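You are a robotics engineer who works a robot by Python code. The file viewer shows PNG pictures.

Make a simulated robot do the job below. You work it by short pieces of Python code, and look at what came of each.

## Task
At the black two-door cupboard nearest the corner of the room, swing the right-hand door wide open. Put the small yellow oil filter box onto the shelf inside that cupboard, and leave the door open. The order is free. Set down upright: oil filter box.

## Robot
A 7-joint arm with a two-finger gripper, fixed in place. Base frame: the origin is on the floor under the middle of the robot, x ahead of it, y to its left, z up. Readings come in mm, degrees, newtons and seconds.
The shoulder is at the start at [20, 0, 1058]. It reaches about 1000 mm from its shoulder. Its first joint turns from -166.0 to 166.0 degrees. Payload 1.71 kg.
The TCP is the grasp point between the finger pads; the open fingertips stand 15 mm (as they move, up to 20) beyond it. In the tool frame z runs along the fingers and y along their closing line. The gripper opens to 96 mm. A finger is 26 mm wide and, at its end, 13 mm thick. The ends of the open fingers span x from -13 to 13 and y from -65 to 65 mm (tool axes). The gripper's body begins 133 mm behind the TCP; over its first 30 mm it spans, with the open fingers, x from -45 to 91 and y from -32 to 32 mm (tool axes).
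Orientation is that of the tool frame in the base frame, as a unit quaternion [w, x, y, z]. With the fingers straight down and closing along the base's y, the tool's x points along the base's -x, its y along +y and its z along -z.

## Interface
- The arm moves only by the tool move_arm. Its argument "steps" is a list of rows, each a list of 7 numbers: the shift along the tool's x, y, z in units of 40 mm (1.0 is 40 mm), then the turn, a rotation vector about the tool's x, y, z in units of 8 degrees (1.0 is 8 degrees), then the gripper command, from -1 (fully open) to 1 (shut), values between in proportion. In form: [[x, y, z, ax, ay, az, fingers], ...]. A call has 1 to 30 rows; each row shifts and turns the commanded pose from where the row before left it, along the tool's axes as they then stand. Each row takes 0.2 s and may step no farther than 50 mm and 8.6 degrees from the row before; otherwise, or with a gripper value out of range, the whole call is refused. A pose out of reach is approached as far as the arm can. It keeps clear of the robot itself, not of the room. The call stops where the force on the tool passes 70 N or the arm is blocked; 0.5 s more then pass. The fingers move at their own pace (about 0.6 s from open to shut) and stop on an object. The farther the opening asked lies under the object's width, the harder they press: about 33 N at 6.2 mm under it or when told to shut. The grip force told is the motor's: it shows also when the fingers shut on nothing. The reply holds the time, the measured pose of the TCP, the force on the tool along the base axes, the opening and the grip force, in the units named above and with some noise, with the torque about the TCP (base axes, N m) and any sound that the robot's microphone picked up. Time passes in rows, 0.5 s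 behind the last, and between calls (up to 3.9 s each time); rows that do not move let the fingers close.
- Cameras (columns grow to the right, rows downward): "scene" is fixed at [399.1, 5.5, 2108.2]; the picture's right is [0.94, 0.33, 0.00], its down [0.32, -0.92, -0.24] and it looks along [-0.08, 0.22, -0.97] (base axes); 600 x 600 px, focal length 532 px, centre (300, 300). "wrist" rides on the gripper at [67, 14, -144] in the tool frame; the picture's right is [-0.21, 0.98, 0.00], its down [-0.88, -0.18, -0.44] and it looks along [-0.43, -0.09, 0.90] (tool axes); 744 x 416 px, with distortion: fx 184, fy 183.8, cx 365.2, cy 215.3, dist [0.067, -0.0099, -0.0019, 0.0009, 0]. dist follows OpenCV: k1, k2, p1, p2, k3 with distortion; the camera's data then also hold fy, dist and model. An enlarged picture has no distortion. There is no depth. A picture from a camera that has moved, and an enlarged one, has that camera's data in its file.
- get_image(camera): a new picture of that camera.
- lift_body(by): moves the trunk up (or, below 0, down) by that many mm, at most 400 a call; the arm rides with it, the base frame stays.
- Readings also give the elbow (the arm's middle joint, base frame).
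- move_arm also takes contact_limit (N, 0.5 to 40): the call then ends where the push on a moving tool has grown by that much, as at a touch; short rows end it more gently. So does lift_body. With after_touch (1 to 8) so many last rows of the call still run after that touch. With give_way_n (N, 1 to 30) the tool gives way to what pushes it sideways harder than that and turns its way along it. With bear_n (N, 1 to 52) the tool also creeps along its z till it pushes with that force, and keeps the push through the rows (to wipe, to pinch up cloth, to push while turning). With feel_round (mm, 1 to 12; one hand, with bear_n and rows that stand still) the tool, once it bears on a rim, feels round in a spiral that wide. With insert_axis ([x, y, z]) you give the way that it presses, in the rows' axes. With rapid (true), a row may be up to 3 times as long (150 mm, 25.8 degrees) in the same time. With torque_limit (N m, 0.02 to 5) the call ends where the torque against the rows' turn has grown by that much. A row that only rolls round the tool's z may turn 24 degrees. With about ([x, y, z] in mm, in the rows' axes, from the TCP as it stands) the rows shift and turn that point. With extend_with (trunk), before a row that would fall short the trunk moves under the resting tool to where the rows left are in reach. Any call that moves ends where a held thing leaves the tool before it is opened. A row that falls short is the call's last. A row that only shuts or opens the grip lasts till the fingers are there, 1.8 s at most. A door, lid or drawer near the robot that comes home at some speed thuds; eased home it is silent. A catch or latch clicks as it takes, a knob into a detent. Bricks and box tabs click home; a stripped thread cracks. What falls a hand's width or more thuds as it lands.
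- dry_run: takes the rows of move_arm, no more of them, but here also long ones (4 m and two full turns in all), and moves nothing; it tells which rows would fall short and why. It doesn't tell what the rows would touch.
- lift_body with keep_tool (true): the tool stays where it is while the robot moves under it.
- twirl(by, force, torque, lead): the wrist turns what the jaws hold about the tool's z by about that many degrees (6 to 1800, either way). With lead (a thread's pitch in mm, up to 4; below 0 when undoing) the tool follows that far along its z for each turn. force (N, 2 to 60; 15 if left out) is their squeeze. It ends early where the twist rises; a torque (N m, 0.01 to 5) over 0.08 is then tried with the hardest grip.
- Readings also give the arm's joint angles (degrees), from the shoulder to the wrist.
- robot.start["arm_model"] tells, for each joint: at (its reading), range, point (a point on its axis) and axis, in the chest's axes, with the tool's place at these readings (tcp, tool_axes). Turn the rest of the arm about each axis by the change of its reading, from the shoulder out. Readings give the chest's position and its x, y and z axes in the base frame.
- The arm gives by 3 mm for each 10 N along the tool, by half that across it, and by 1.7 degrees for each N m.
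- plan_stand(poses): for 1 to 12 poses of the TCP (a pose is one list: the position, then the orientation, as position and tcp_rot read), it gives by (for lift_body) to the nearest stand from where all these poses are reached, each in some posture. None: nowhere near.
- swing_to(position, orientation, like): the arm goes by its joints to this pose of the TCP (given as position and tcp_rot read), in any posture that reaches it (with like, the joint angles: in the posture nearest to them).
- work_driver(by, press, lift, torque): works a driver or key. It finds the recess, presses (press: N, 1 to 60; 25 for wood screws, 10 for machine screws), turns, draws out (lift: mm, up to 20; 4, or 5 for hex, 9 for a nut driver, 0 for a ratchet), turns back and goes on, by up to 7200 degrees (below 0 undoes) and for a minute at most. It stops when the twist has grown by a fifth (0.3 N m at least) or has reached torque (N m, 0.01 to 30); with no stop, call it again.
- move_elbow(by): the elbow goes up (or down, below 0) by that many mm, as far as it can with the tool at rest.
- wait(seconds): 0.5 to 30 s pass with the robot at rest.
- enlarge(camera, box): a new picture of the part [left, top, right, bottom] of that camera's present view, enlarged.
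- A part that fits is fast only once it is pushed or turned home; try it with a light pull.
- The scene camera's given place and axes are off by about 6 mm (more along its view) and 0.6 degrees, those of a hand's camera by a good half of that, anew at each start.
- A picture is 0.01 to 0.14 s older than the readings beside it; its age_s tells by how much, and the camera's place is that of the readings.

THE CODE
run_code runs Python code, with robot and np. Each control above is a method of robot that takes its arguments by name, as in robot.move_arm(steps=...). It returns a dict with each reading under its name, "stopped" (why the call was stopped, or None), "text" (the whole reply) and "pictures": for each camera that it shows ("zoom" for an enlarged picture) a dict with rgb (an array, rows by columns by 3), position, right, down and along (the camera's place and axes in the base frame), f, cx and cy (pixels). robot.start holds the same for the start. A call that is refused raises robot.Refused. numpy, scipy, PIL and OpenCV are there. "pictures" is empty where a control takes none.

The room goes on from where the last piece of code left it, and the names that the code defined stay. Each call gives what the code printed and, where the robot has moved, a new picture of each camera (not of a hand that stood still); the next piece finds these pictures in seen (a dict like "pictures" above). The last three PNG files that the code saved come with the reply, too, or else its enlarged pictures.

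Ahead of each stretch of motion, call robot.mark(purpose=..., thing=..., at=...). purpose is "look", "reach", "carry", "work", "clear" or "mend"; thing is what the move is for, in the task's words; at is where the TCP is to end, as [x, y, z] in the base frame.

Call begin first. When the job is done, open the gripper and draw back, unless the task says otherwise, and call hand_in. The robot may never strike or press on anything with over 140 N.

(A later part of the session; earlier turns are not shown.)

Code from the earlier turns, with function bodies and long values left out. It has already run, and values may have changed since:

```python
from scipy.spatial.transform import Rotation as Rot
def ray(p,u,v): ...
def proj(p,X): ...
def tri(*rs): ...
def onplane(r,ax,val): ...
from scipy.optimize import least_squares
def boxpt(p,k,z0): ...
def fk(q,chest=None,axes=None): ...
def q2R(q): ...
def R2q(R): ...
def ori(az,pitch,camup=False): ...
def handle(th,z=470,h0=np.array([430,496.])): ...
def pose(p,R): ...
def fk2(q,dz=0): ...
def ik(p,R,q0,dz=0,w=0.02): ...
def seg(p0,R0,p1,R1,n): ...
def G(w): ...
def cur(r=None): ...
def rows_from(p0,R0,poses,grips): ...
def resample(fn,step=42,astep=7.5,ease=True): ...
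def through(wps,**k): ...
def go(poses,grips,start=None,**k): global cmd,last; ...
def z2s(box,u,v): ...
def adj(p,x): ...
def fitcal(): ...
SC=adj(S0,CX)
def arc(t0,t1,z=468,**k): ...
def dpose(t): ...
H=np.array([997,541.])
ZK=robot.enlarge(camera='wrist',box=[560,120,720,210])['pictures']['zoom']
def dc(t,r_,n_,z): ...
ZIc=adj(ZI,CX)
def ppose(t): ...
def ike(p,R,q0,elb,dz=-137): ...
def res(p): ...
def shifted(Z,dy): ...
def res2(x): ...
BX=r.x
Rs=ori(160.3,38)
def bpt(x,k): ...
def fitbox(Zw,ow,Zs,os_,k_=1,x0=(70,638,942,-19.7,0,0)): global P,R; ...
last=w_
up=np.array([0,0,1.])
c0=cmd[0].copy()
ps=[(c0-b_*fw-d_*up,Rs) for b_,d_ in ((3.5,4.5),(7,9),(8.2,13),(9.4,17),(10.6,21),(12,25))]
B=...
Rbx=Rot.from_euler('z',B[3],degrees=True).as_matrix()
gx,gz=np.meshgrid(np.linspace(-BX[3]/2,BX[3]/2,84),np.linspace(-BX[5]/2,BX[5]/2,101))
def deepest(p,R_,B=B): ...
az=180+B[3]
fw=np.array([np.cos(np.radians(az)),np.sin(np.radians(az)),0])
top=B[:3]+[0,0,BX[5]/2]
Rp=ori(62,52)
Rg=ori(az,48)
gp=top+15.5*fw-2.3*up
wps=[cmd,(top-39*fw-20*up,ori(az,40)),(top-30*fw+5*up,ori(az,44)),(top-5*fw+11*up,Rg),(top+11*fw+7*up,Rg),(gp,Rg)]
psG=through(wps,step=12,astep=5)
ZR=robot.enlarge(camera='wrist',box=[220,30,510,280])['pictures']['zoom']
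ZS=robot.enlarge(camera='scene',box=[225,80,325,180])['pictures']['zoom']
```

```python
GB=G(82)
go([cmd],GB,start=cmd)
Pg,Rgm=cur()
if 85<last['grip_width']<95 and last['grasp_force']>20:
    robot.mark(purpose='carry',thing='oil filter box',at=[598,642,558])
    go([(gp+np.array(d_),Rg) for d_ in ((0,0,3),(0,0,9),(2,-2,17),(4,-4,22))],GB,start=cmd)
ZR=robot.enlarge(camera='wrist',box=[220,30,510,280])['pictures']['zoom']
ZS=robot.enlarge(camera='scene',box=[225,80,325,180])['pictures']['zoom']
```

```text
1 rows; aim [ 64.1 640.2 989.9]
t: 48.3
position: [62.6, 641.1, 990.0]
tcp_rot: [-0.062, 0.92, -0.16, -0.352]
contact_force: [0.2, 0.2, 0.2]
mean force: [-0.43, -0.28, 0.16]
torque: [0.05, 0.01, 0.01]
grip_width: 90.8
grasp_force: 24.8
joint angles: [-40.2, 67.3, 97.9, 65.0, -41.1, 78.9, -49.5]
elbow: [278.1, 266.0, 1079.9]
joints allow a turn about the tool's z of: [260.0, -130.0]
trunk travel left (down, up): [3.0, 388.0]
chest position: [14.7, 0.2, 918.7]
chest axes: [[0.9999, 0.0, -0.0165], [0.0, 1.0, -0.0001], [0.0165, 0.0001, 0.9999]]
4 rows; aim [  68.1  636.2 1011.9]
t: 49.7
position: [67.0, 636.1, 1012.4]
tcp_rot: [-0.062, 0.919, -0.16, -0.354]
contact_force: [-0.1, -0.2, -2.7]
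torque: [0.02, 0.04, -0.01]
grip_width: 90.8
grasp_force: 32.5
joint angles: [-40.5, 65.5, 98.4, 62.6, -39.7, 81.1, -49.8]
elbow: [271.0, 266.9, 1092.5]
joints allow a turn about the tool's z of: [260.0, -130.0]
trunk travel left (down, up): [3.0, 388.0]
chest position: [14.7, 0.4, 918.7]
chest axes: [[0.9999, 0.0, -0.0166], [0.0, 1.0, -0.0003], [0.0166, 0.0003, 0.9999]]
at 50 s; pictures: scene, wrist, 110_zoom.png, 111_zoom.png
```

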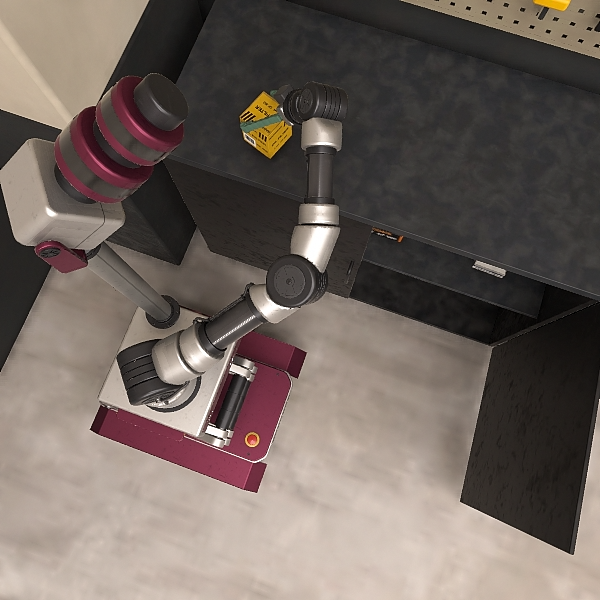

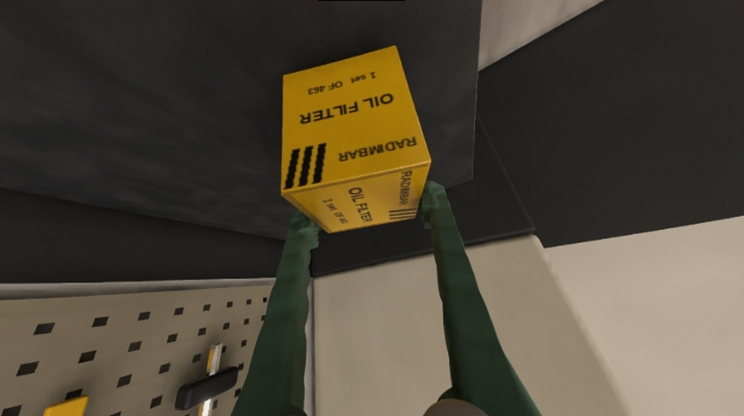

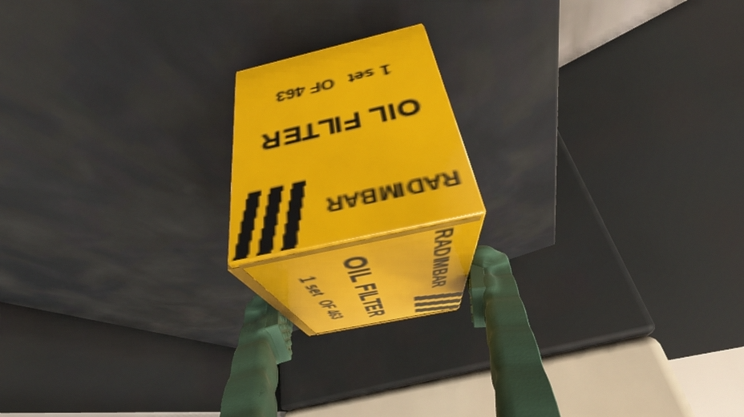

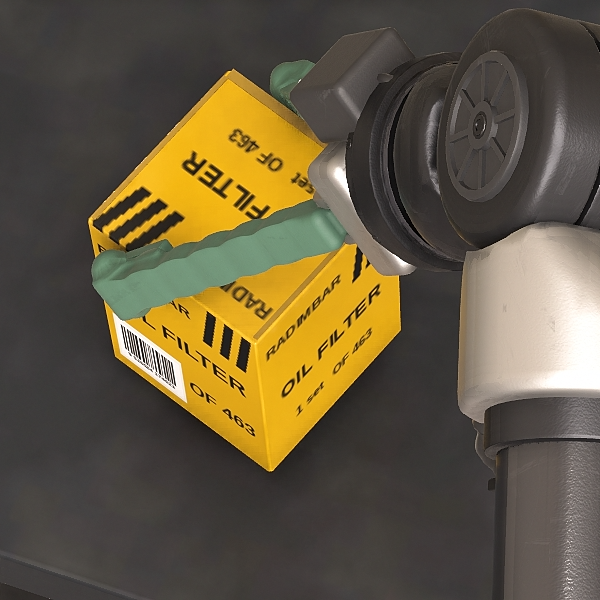

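```python
azp=66;Rp=ori(azp,48);fp=np.array([np.cos(np.radians(azp)),np.sin(np.radians(azp)),0])
pl=np.array([590,638,460+98.])+17*fp
front=np.array([548,490,592.])
wB=[cmd,(np.array([150,555,1035.]),ori(140,48)),(np.array([310,425,1020.]),ori(104,48)),(np.array([470,400,830.]),ori(72,48)),(np.array([525,430,650.]),Rp),(front,Rp)]
psB=through(wB,step=36,astep=6.5)
rel=[Rgm.T@(bpt(B,k)-Pg) for k in [(a_,b_,c_) for a_ in (-1,1) for b_ in (-1,1) for c_ in (0,1)]]
for p_,R_ in psB[::2]:
    c_=np.array([p_+R_@x for x in rel]);print(p_,'box ymax',round(c_[:,1].max()),'zmin',round(c_[:,2].min()))
t_=robot.dry_run(steps=rows_from(*cmd,psB[1::2]+[(front,Rp),(pl+[0,0,20],Rp),(pl-[0,0,5],Rp)],GB))['text'];print(len(psB),t_)
if t_.startswith('every') and len(psB)<=30:
    robot.mark(purpose='carry',thing='oil filter box',at=[float(x) for x in pl])
    go(psB,GB,start=cmd)
    ZR=robot.enlarge(camera='wrist',box=[220,30,510,280])['pictures']['zoom']
```

```text
[  76.6  627.2 1015.6] box ymax 676 zmin 917
[ 118.7  584.5 1030.8] box ymax 633 zmin 932
[ 170.8  535.4 1034.7] box ymax 583 zmin 936
[ 222.3  485.2 1031.6] box ymax 529 zmin 933
[ 277.5  440.2 1025.3] box ymax 479 zmin 927
[ 336.5  418.8 1009.2] box ymax 450 zmin 911
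[388.7 408.8 961.3] box ymax 433 zmin 863
[430.3 402.8 903. ] box ymax 433 zmin 804
[465.2 400.1 840.2] box ymax 436 zmin 742
[490.6 403.5 773.1] box ymax 441 zmin 675
[509.  414.8 704.6] box ymax 454 zmin 606
[529.  435.6 639. ] box ymax 475 zmin 541
[544.9 479.6 599.1] box ymax 519 zmin 501
26 every row is in reach
26 rows; aim [548. 490. 592.]
t: 56.0
position: [548.3, 491.3, 593.7]
tcp_rot: [0.3, -0.509, 0.783, 0.194]
contact_force: [-0.5, -0.9, -3.0]
torque: [0.03, -0.02, 0.01]
grip_width: 90.5
grasp_force: 32.2
joint angles: [-29.1, 62.1, 11.6, 92.1, -50.0, -15.3, 17.7]
elbow: [341.4, 189.9, 1074.0]
joints allow a turn about the tool's z of: [330.0, -280.0]
trunk travel left (down, up): [3.0, 388.0]
chest position: [15.0, 0.4, 918.9]
chest axes: [[0.9999, 0.0, -0.0169], [-0.0001, 1.0, -0.0003], [0.0169, 0.0003, 0.9999]]
at 56 s; pictures: scene, wrist, 115_zoom.png
```

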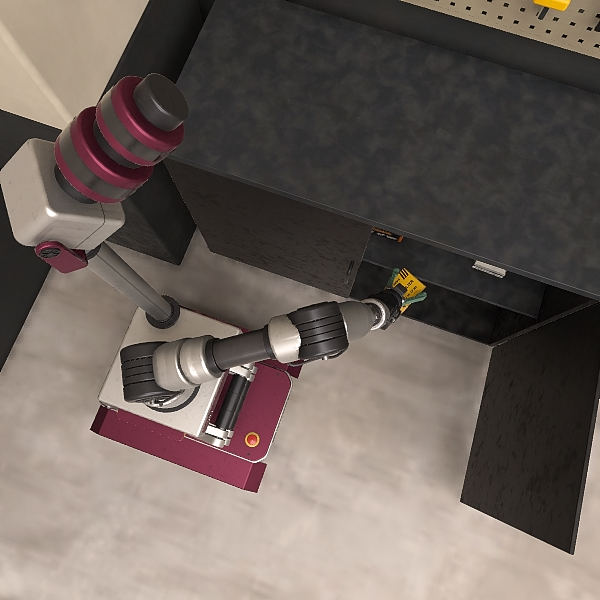

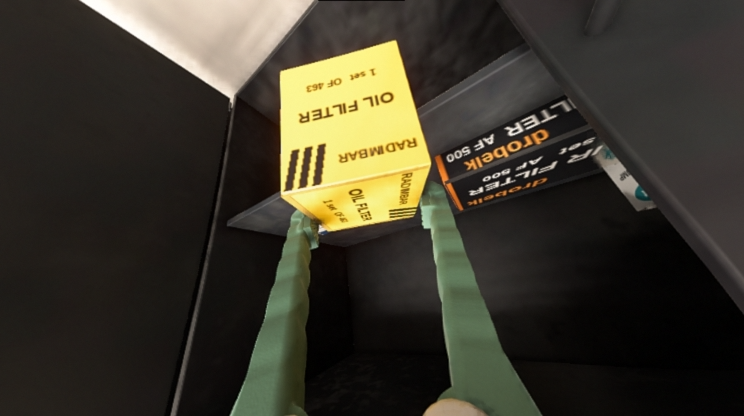

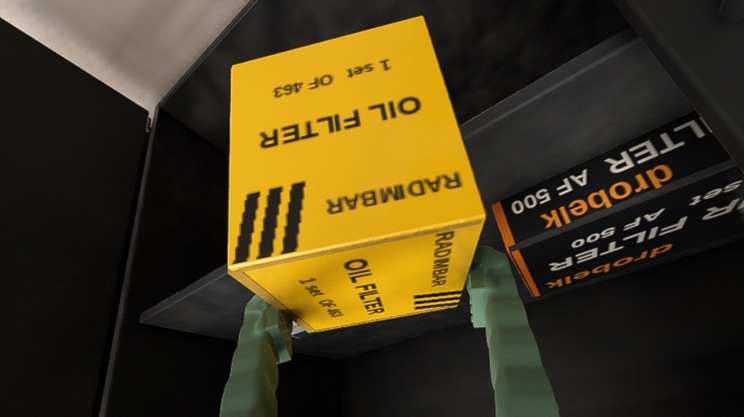

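```python
P,R=cur();Zw=shifted(ZR,-2.7)
ow={(1,1,0):(231,66),(1,-1,0):(423,15),(1,1,1):(227,271),(1,-1,1):(486,216),(-1,1,1):(311,333),(-1,-1,1):(458,306)}
r=least_squares(lambda x:np.concatenate([proj(Zw,bpt(x,k))[0]-v for k,v in ow.items()]),[540,475,545,azp-180,0,0]);print(r.x,np.abs(r.fun).max());Bh=r.x
print([bpt(Bh,(a_,b_,0)) for a_ in (-1,1) for b_ in (-1,1)])
print('shelf edge',[onplane(ray(Zw,u,v),2,460) for u,v in ((636,38),(470,137),(140,320))])
print('air filter',tri(ray(Zw,491,205),ray(ZIc,135,107),ray(ZK,214,198)))
q=np.array(last['joint angles'])
for p_ in (front+(pl+[0,0,18]-front)*.5,pl+[0,0,18],pl):
    q,e_=ike(p_,Rp,q,np.array([300,200,1200.]));pts=fk2(q,-137)[2]
    a_,b_=pts[3][1:],pts[5][1:];e=np.array([518,860.]);t=np.clip((e-a_)@(b_-a_)/((b_-a_)@(b_-a_)),0,1)
    print(q,pts[3],pts[5],'forearm axis to counter edge',round(np.linalg.norm(a_+t*(b_-a_)-e)))
```

```text
[ 540.5  473.8  546.6 -114.    -2.    -0.1] 0.9939537608369733
[array([517.7, 527.6, 495. ]), array([595.5, 493. , 494.8]), array([483.9, 451.5, 497.8]), array([561.7, 416.9, 497.7])]
shelf edge [array([385.6, 560.7, 460. ]), array([488. , 563.6, 460. ]), array([963.3, 554.4, 460. ])]
air filter (array([496.1, 658.9, 459.5]), [0.9, 2.2, 1.3])
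[-39.2  69.4   3.9  73.1 -83.5 -13.5  61.1] [ 337.1  249.3 1021.3] [502.5 414.7 774.9] forearm axis to counter edge 133
[ -42.6   81.8    7.1   44.  -148.5  -17.2  127.6] [329.1 277.3 935. ] [526.9 496.4 766.9] forearm axis to counter edge 87
[ -42.7   84.3    6.9   41.7 -147.7  -17.2  126.8] [328.4 278.4 917.7] [526.9 496.4 748.9] forearm axis to counter edge 101
at 56 s; pictures: none, as the robot has not moved
```

```python
Rp2=ori(azp,46.2)
bot=R.T@(bpt(Bh,(0,0,0))-P)
pl=np.array([590,638,460.])-Rp2@bot;print(pl)
ps=through([cmd,(pl-55*fp+22*up,Rp2),(pl+10*up,Rp2)],step=24)
t_=robot.dry_run(steps=rows_from(*cmd,ps+[(pl-6*up,Rp2)],GB))['text'];print(t_)
if t_.startswith('every'):
    robot.mark(purpose='carry',thing='oil filter box',at=[float(x) for x in pl])
    go(ps,GB,start=cmd)
    if last['stopped'] is None and np.linalg.norm(last['contact_force'])<6:
        go([(pl+d_*up,Rp2) for d_ in (7,4,2,0,-2,-4,-6)],GB,start=cmd,contact_limit=3.5)
ZR=robot.enlarge(camera='wrist',box=[220,30,510,280])['pictures']['zoom']
```

```text
[597.4 654.  558. ]
every row is in reach
10 rows; aim [597.4 654.  568. ]
t: 58.6
position: [597.6, 652.8, 566.7]
tcp_rot: [0.312, -0.508, 0.776, 0.205]
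contact_force: [0.4, 1.2, -2.5]
torque: [0.02, -0.01, 0.0]
grip_width: 90.5
grasp_force: 32.0
joint angles: [-29.0, 89.5, 49.2, 45.1, -59.3, 18.6, 0.1]
elbow: [358.8, 221.4, 896.1]
joints allow a turn about the tool's z of: [240.0, -170.0]
trunk travel left (down, up): [3.0, 388.0]
chest position: [15.0, 0.4, 918.9]
chest axes: [[0.9999, 0.0001, -0.0169], [-0.0001, 1.0, -0.0003], [0.0169, 0.0003, 0.9999]]
7 rows; aim [597.4 654.  552. ]
t: 60.7
position: [596.9, 655.1, 556.1]
tcp_rot: [0.313, -0.508, 0.776, 0.203]
contact_force: [-0.9, 0.2, 1.8]
torque: [-0.02, -0.07, -0.01]
grip_width: 90.5
grasp_force: 31.6
joint angles: [-29.4, 90.8, 49.2, 43.8, -59.0, 18.2, -0.9]
elbow: [356.8, 221.6, 888.6]
joints allow a turn about the tool's z of: [230.0, -170.0]
trunk travel left (down, up): [2.0, 388.0]
chest position: [14.8, 0.2, 918.9]
chest axes: [[0.9999, 0.0001, -0.0166], [-0.0001, 1.0, 0.0], [0.0166, 0.0, 0.9999]]
stopped in row 7: the force on the tool changed by as much as was asked; the commanded pose now lies on the row's line, as far along as the tool got
at 61 s; pictures: scene, wrist, 120_zoom.png
```

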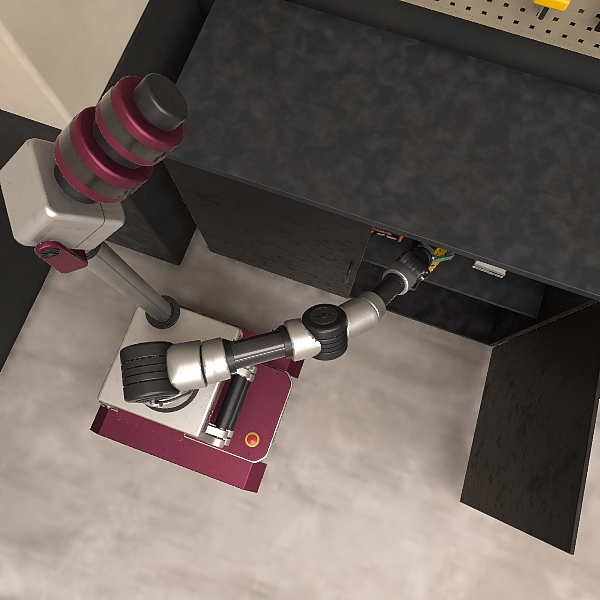

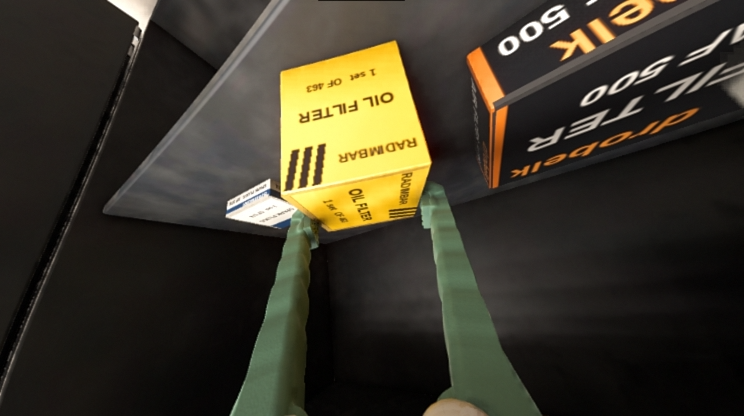

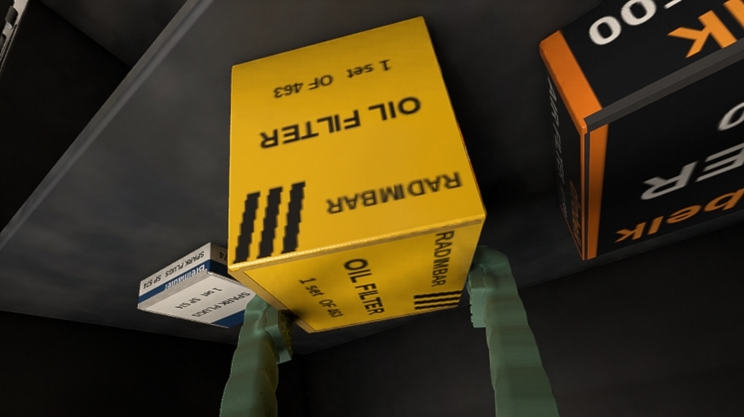

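```python
P,R=cur();cmd=(P,Rp2)
out_=P-250*fp+60*up
robot.mark(purpose='clear',thing='oil filter box',at=[float(x) for x in out_])
go([cmd],-1,start=cmd)
if 94.5<last['grip_width']<96.3:
    ps=through([cmd,(P-14*fp+22*up,Rp2),(P-70*fp+36*up,Rp2),(out_,Rp2)],step=28)
    go(ps,-1,start=cmd)
ZR=robot.enlarge(camera='wrist',box=[250,150,490,330])['pictures']['zoom']
ZS=robot.enlarge(camera='scene',box=[360,210,540,390])['pictures']['zoom']
```

```text
1 rows; aim [596.9 655.1 556.1]
t: 62.8
position: [597.4, 651.9, 551.1]
tcp_rot: [0.311, -0.509, 0.776, 0.205]
contact_force: [-0.6, 0.0, 0.4]
mean force: [-0.09, 0.03, -0.14]
torque: [-0.01, 0.03, 0.03]
grip_width: 96.0
grasp_force: 0.2
joint angles: [-29.4, 91.7, 50.2, 42.8, -58.6, 18.8, -2.5]
elbow: [354.6, 222.2, 884.4]
joints allow a turn about the tool's z of: [230.0, -170.0]
trunk travel left (down, up): [2.0, 388.0]
chest position: [14.8, 0.1, 918.9]
chest axes: [[0.9999, 0.0, -0.0166], [0.0, 1.0, 0.0001], [0.0166, -0.0001, 0.9999]]
12 rows; aim [495.2 426.7 616.1]
t: 66.4
position: [496.3, 424.7, 614.9]
tcp_rot: [0.313, -0.506, 0.778, 0.204]
contact_force: [-0.4, 1.5, -0.7]
torque: [0.05, 0.0, 0.03]
grip_width: 96.0
grasp_force: 0.1
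joint angles: [-31.6, 54.2, 2.9, 111.3, -40.8, -31.1, 9.7]
elbow: [318.1, 185.0, 1123.9]
joints allow a turn about the tool's z of: [330.0, -270.0]
trunk travel left (down, up): [2.0, 388.0]
chest position: [14.8, 0.2, 918.7]
chest axes: [[0.9999, 0.0001, -0.0167], [-0.0001, 1.0, -0.0001], [0.0167, 0.0001, 0.9999]]
at 66 s; pictures: scene, wrist, 124_zoom.png, 125_zoom.png
```

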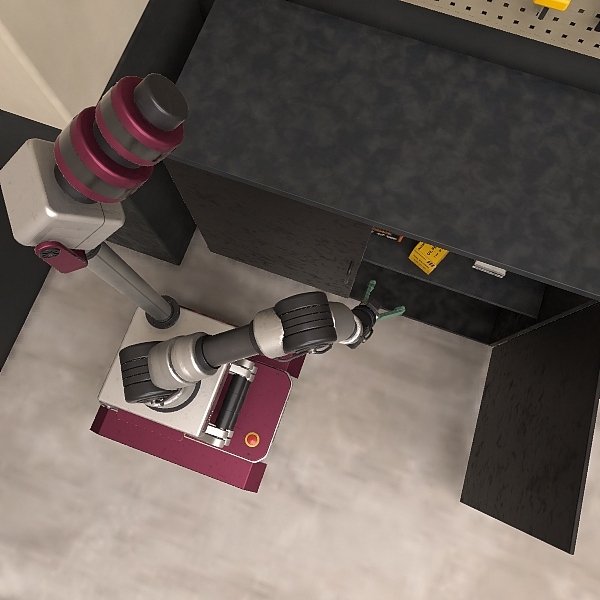

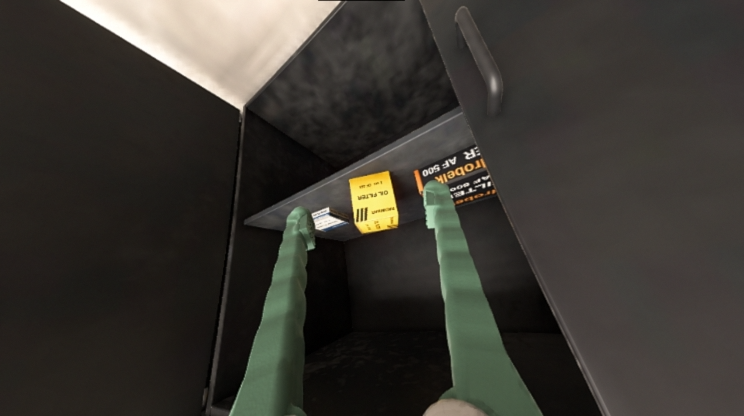

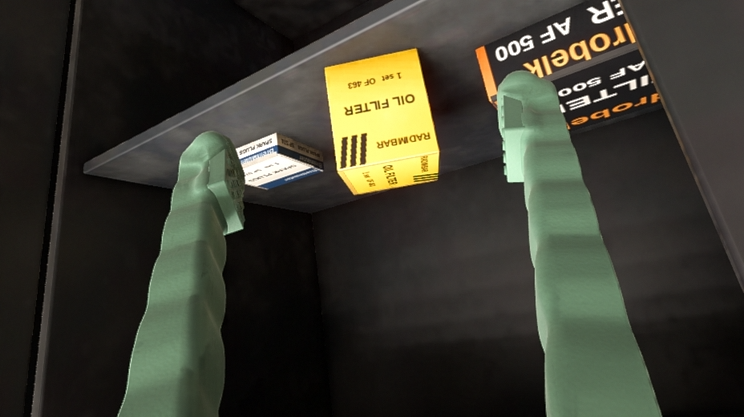

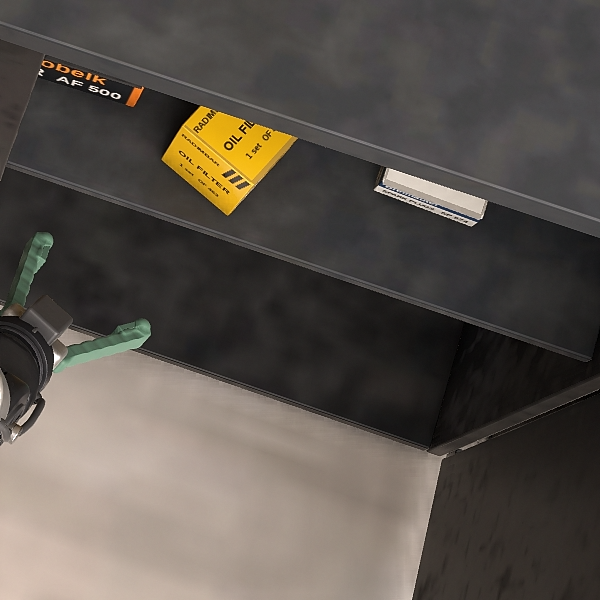

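```python
P,R=cur();Zw=shifted(ZR,-2.7)
ow={(1,1,0):(324,68),(1,-1,0):(416,48),(1,1,1):(338,172),(1,-1,1):(439,151),(-1,1,1):(355,195),(-1,-1,1):(437,180)}
r=least_squares(lambda x:np.concatenate([proj(Zw,bpt(x,k))[0]-v for k,v in ow.items()]),[590,638,510,azp-180,0,0]);print(r.x,np.abs(r.fun).max())
print([bpt(r.x,(a_,b_,0)) for a_ in (-1,1) for b_ in (-1,1)])
pt=onplane(ray(SC,573,554),2,860);print('door',np.degrees(np.arctan2(H[1]-pt[1],H[0]-pt[0])))
```

```text
[ 594.1  637.6  507.6 -114.1    0.4    0.4] 0.8451168976686176
[array([572.7, 693.2, 457.3]), array([650.4, 658.4, 457.9]), array([538.7, 617.1, 456.7]), array([616.5, 582.4, 457.3])]
door 93.59936950092855
at 66 s; pictures: none, as the robot has not moved
```

Request:
hand_in()

```text
Handed in.
```

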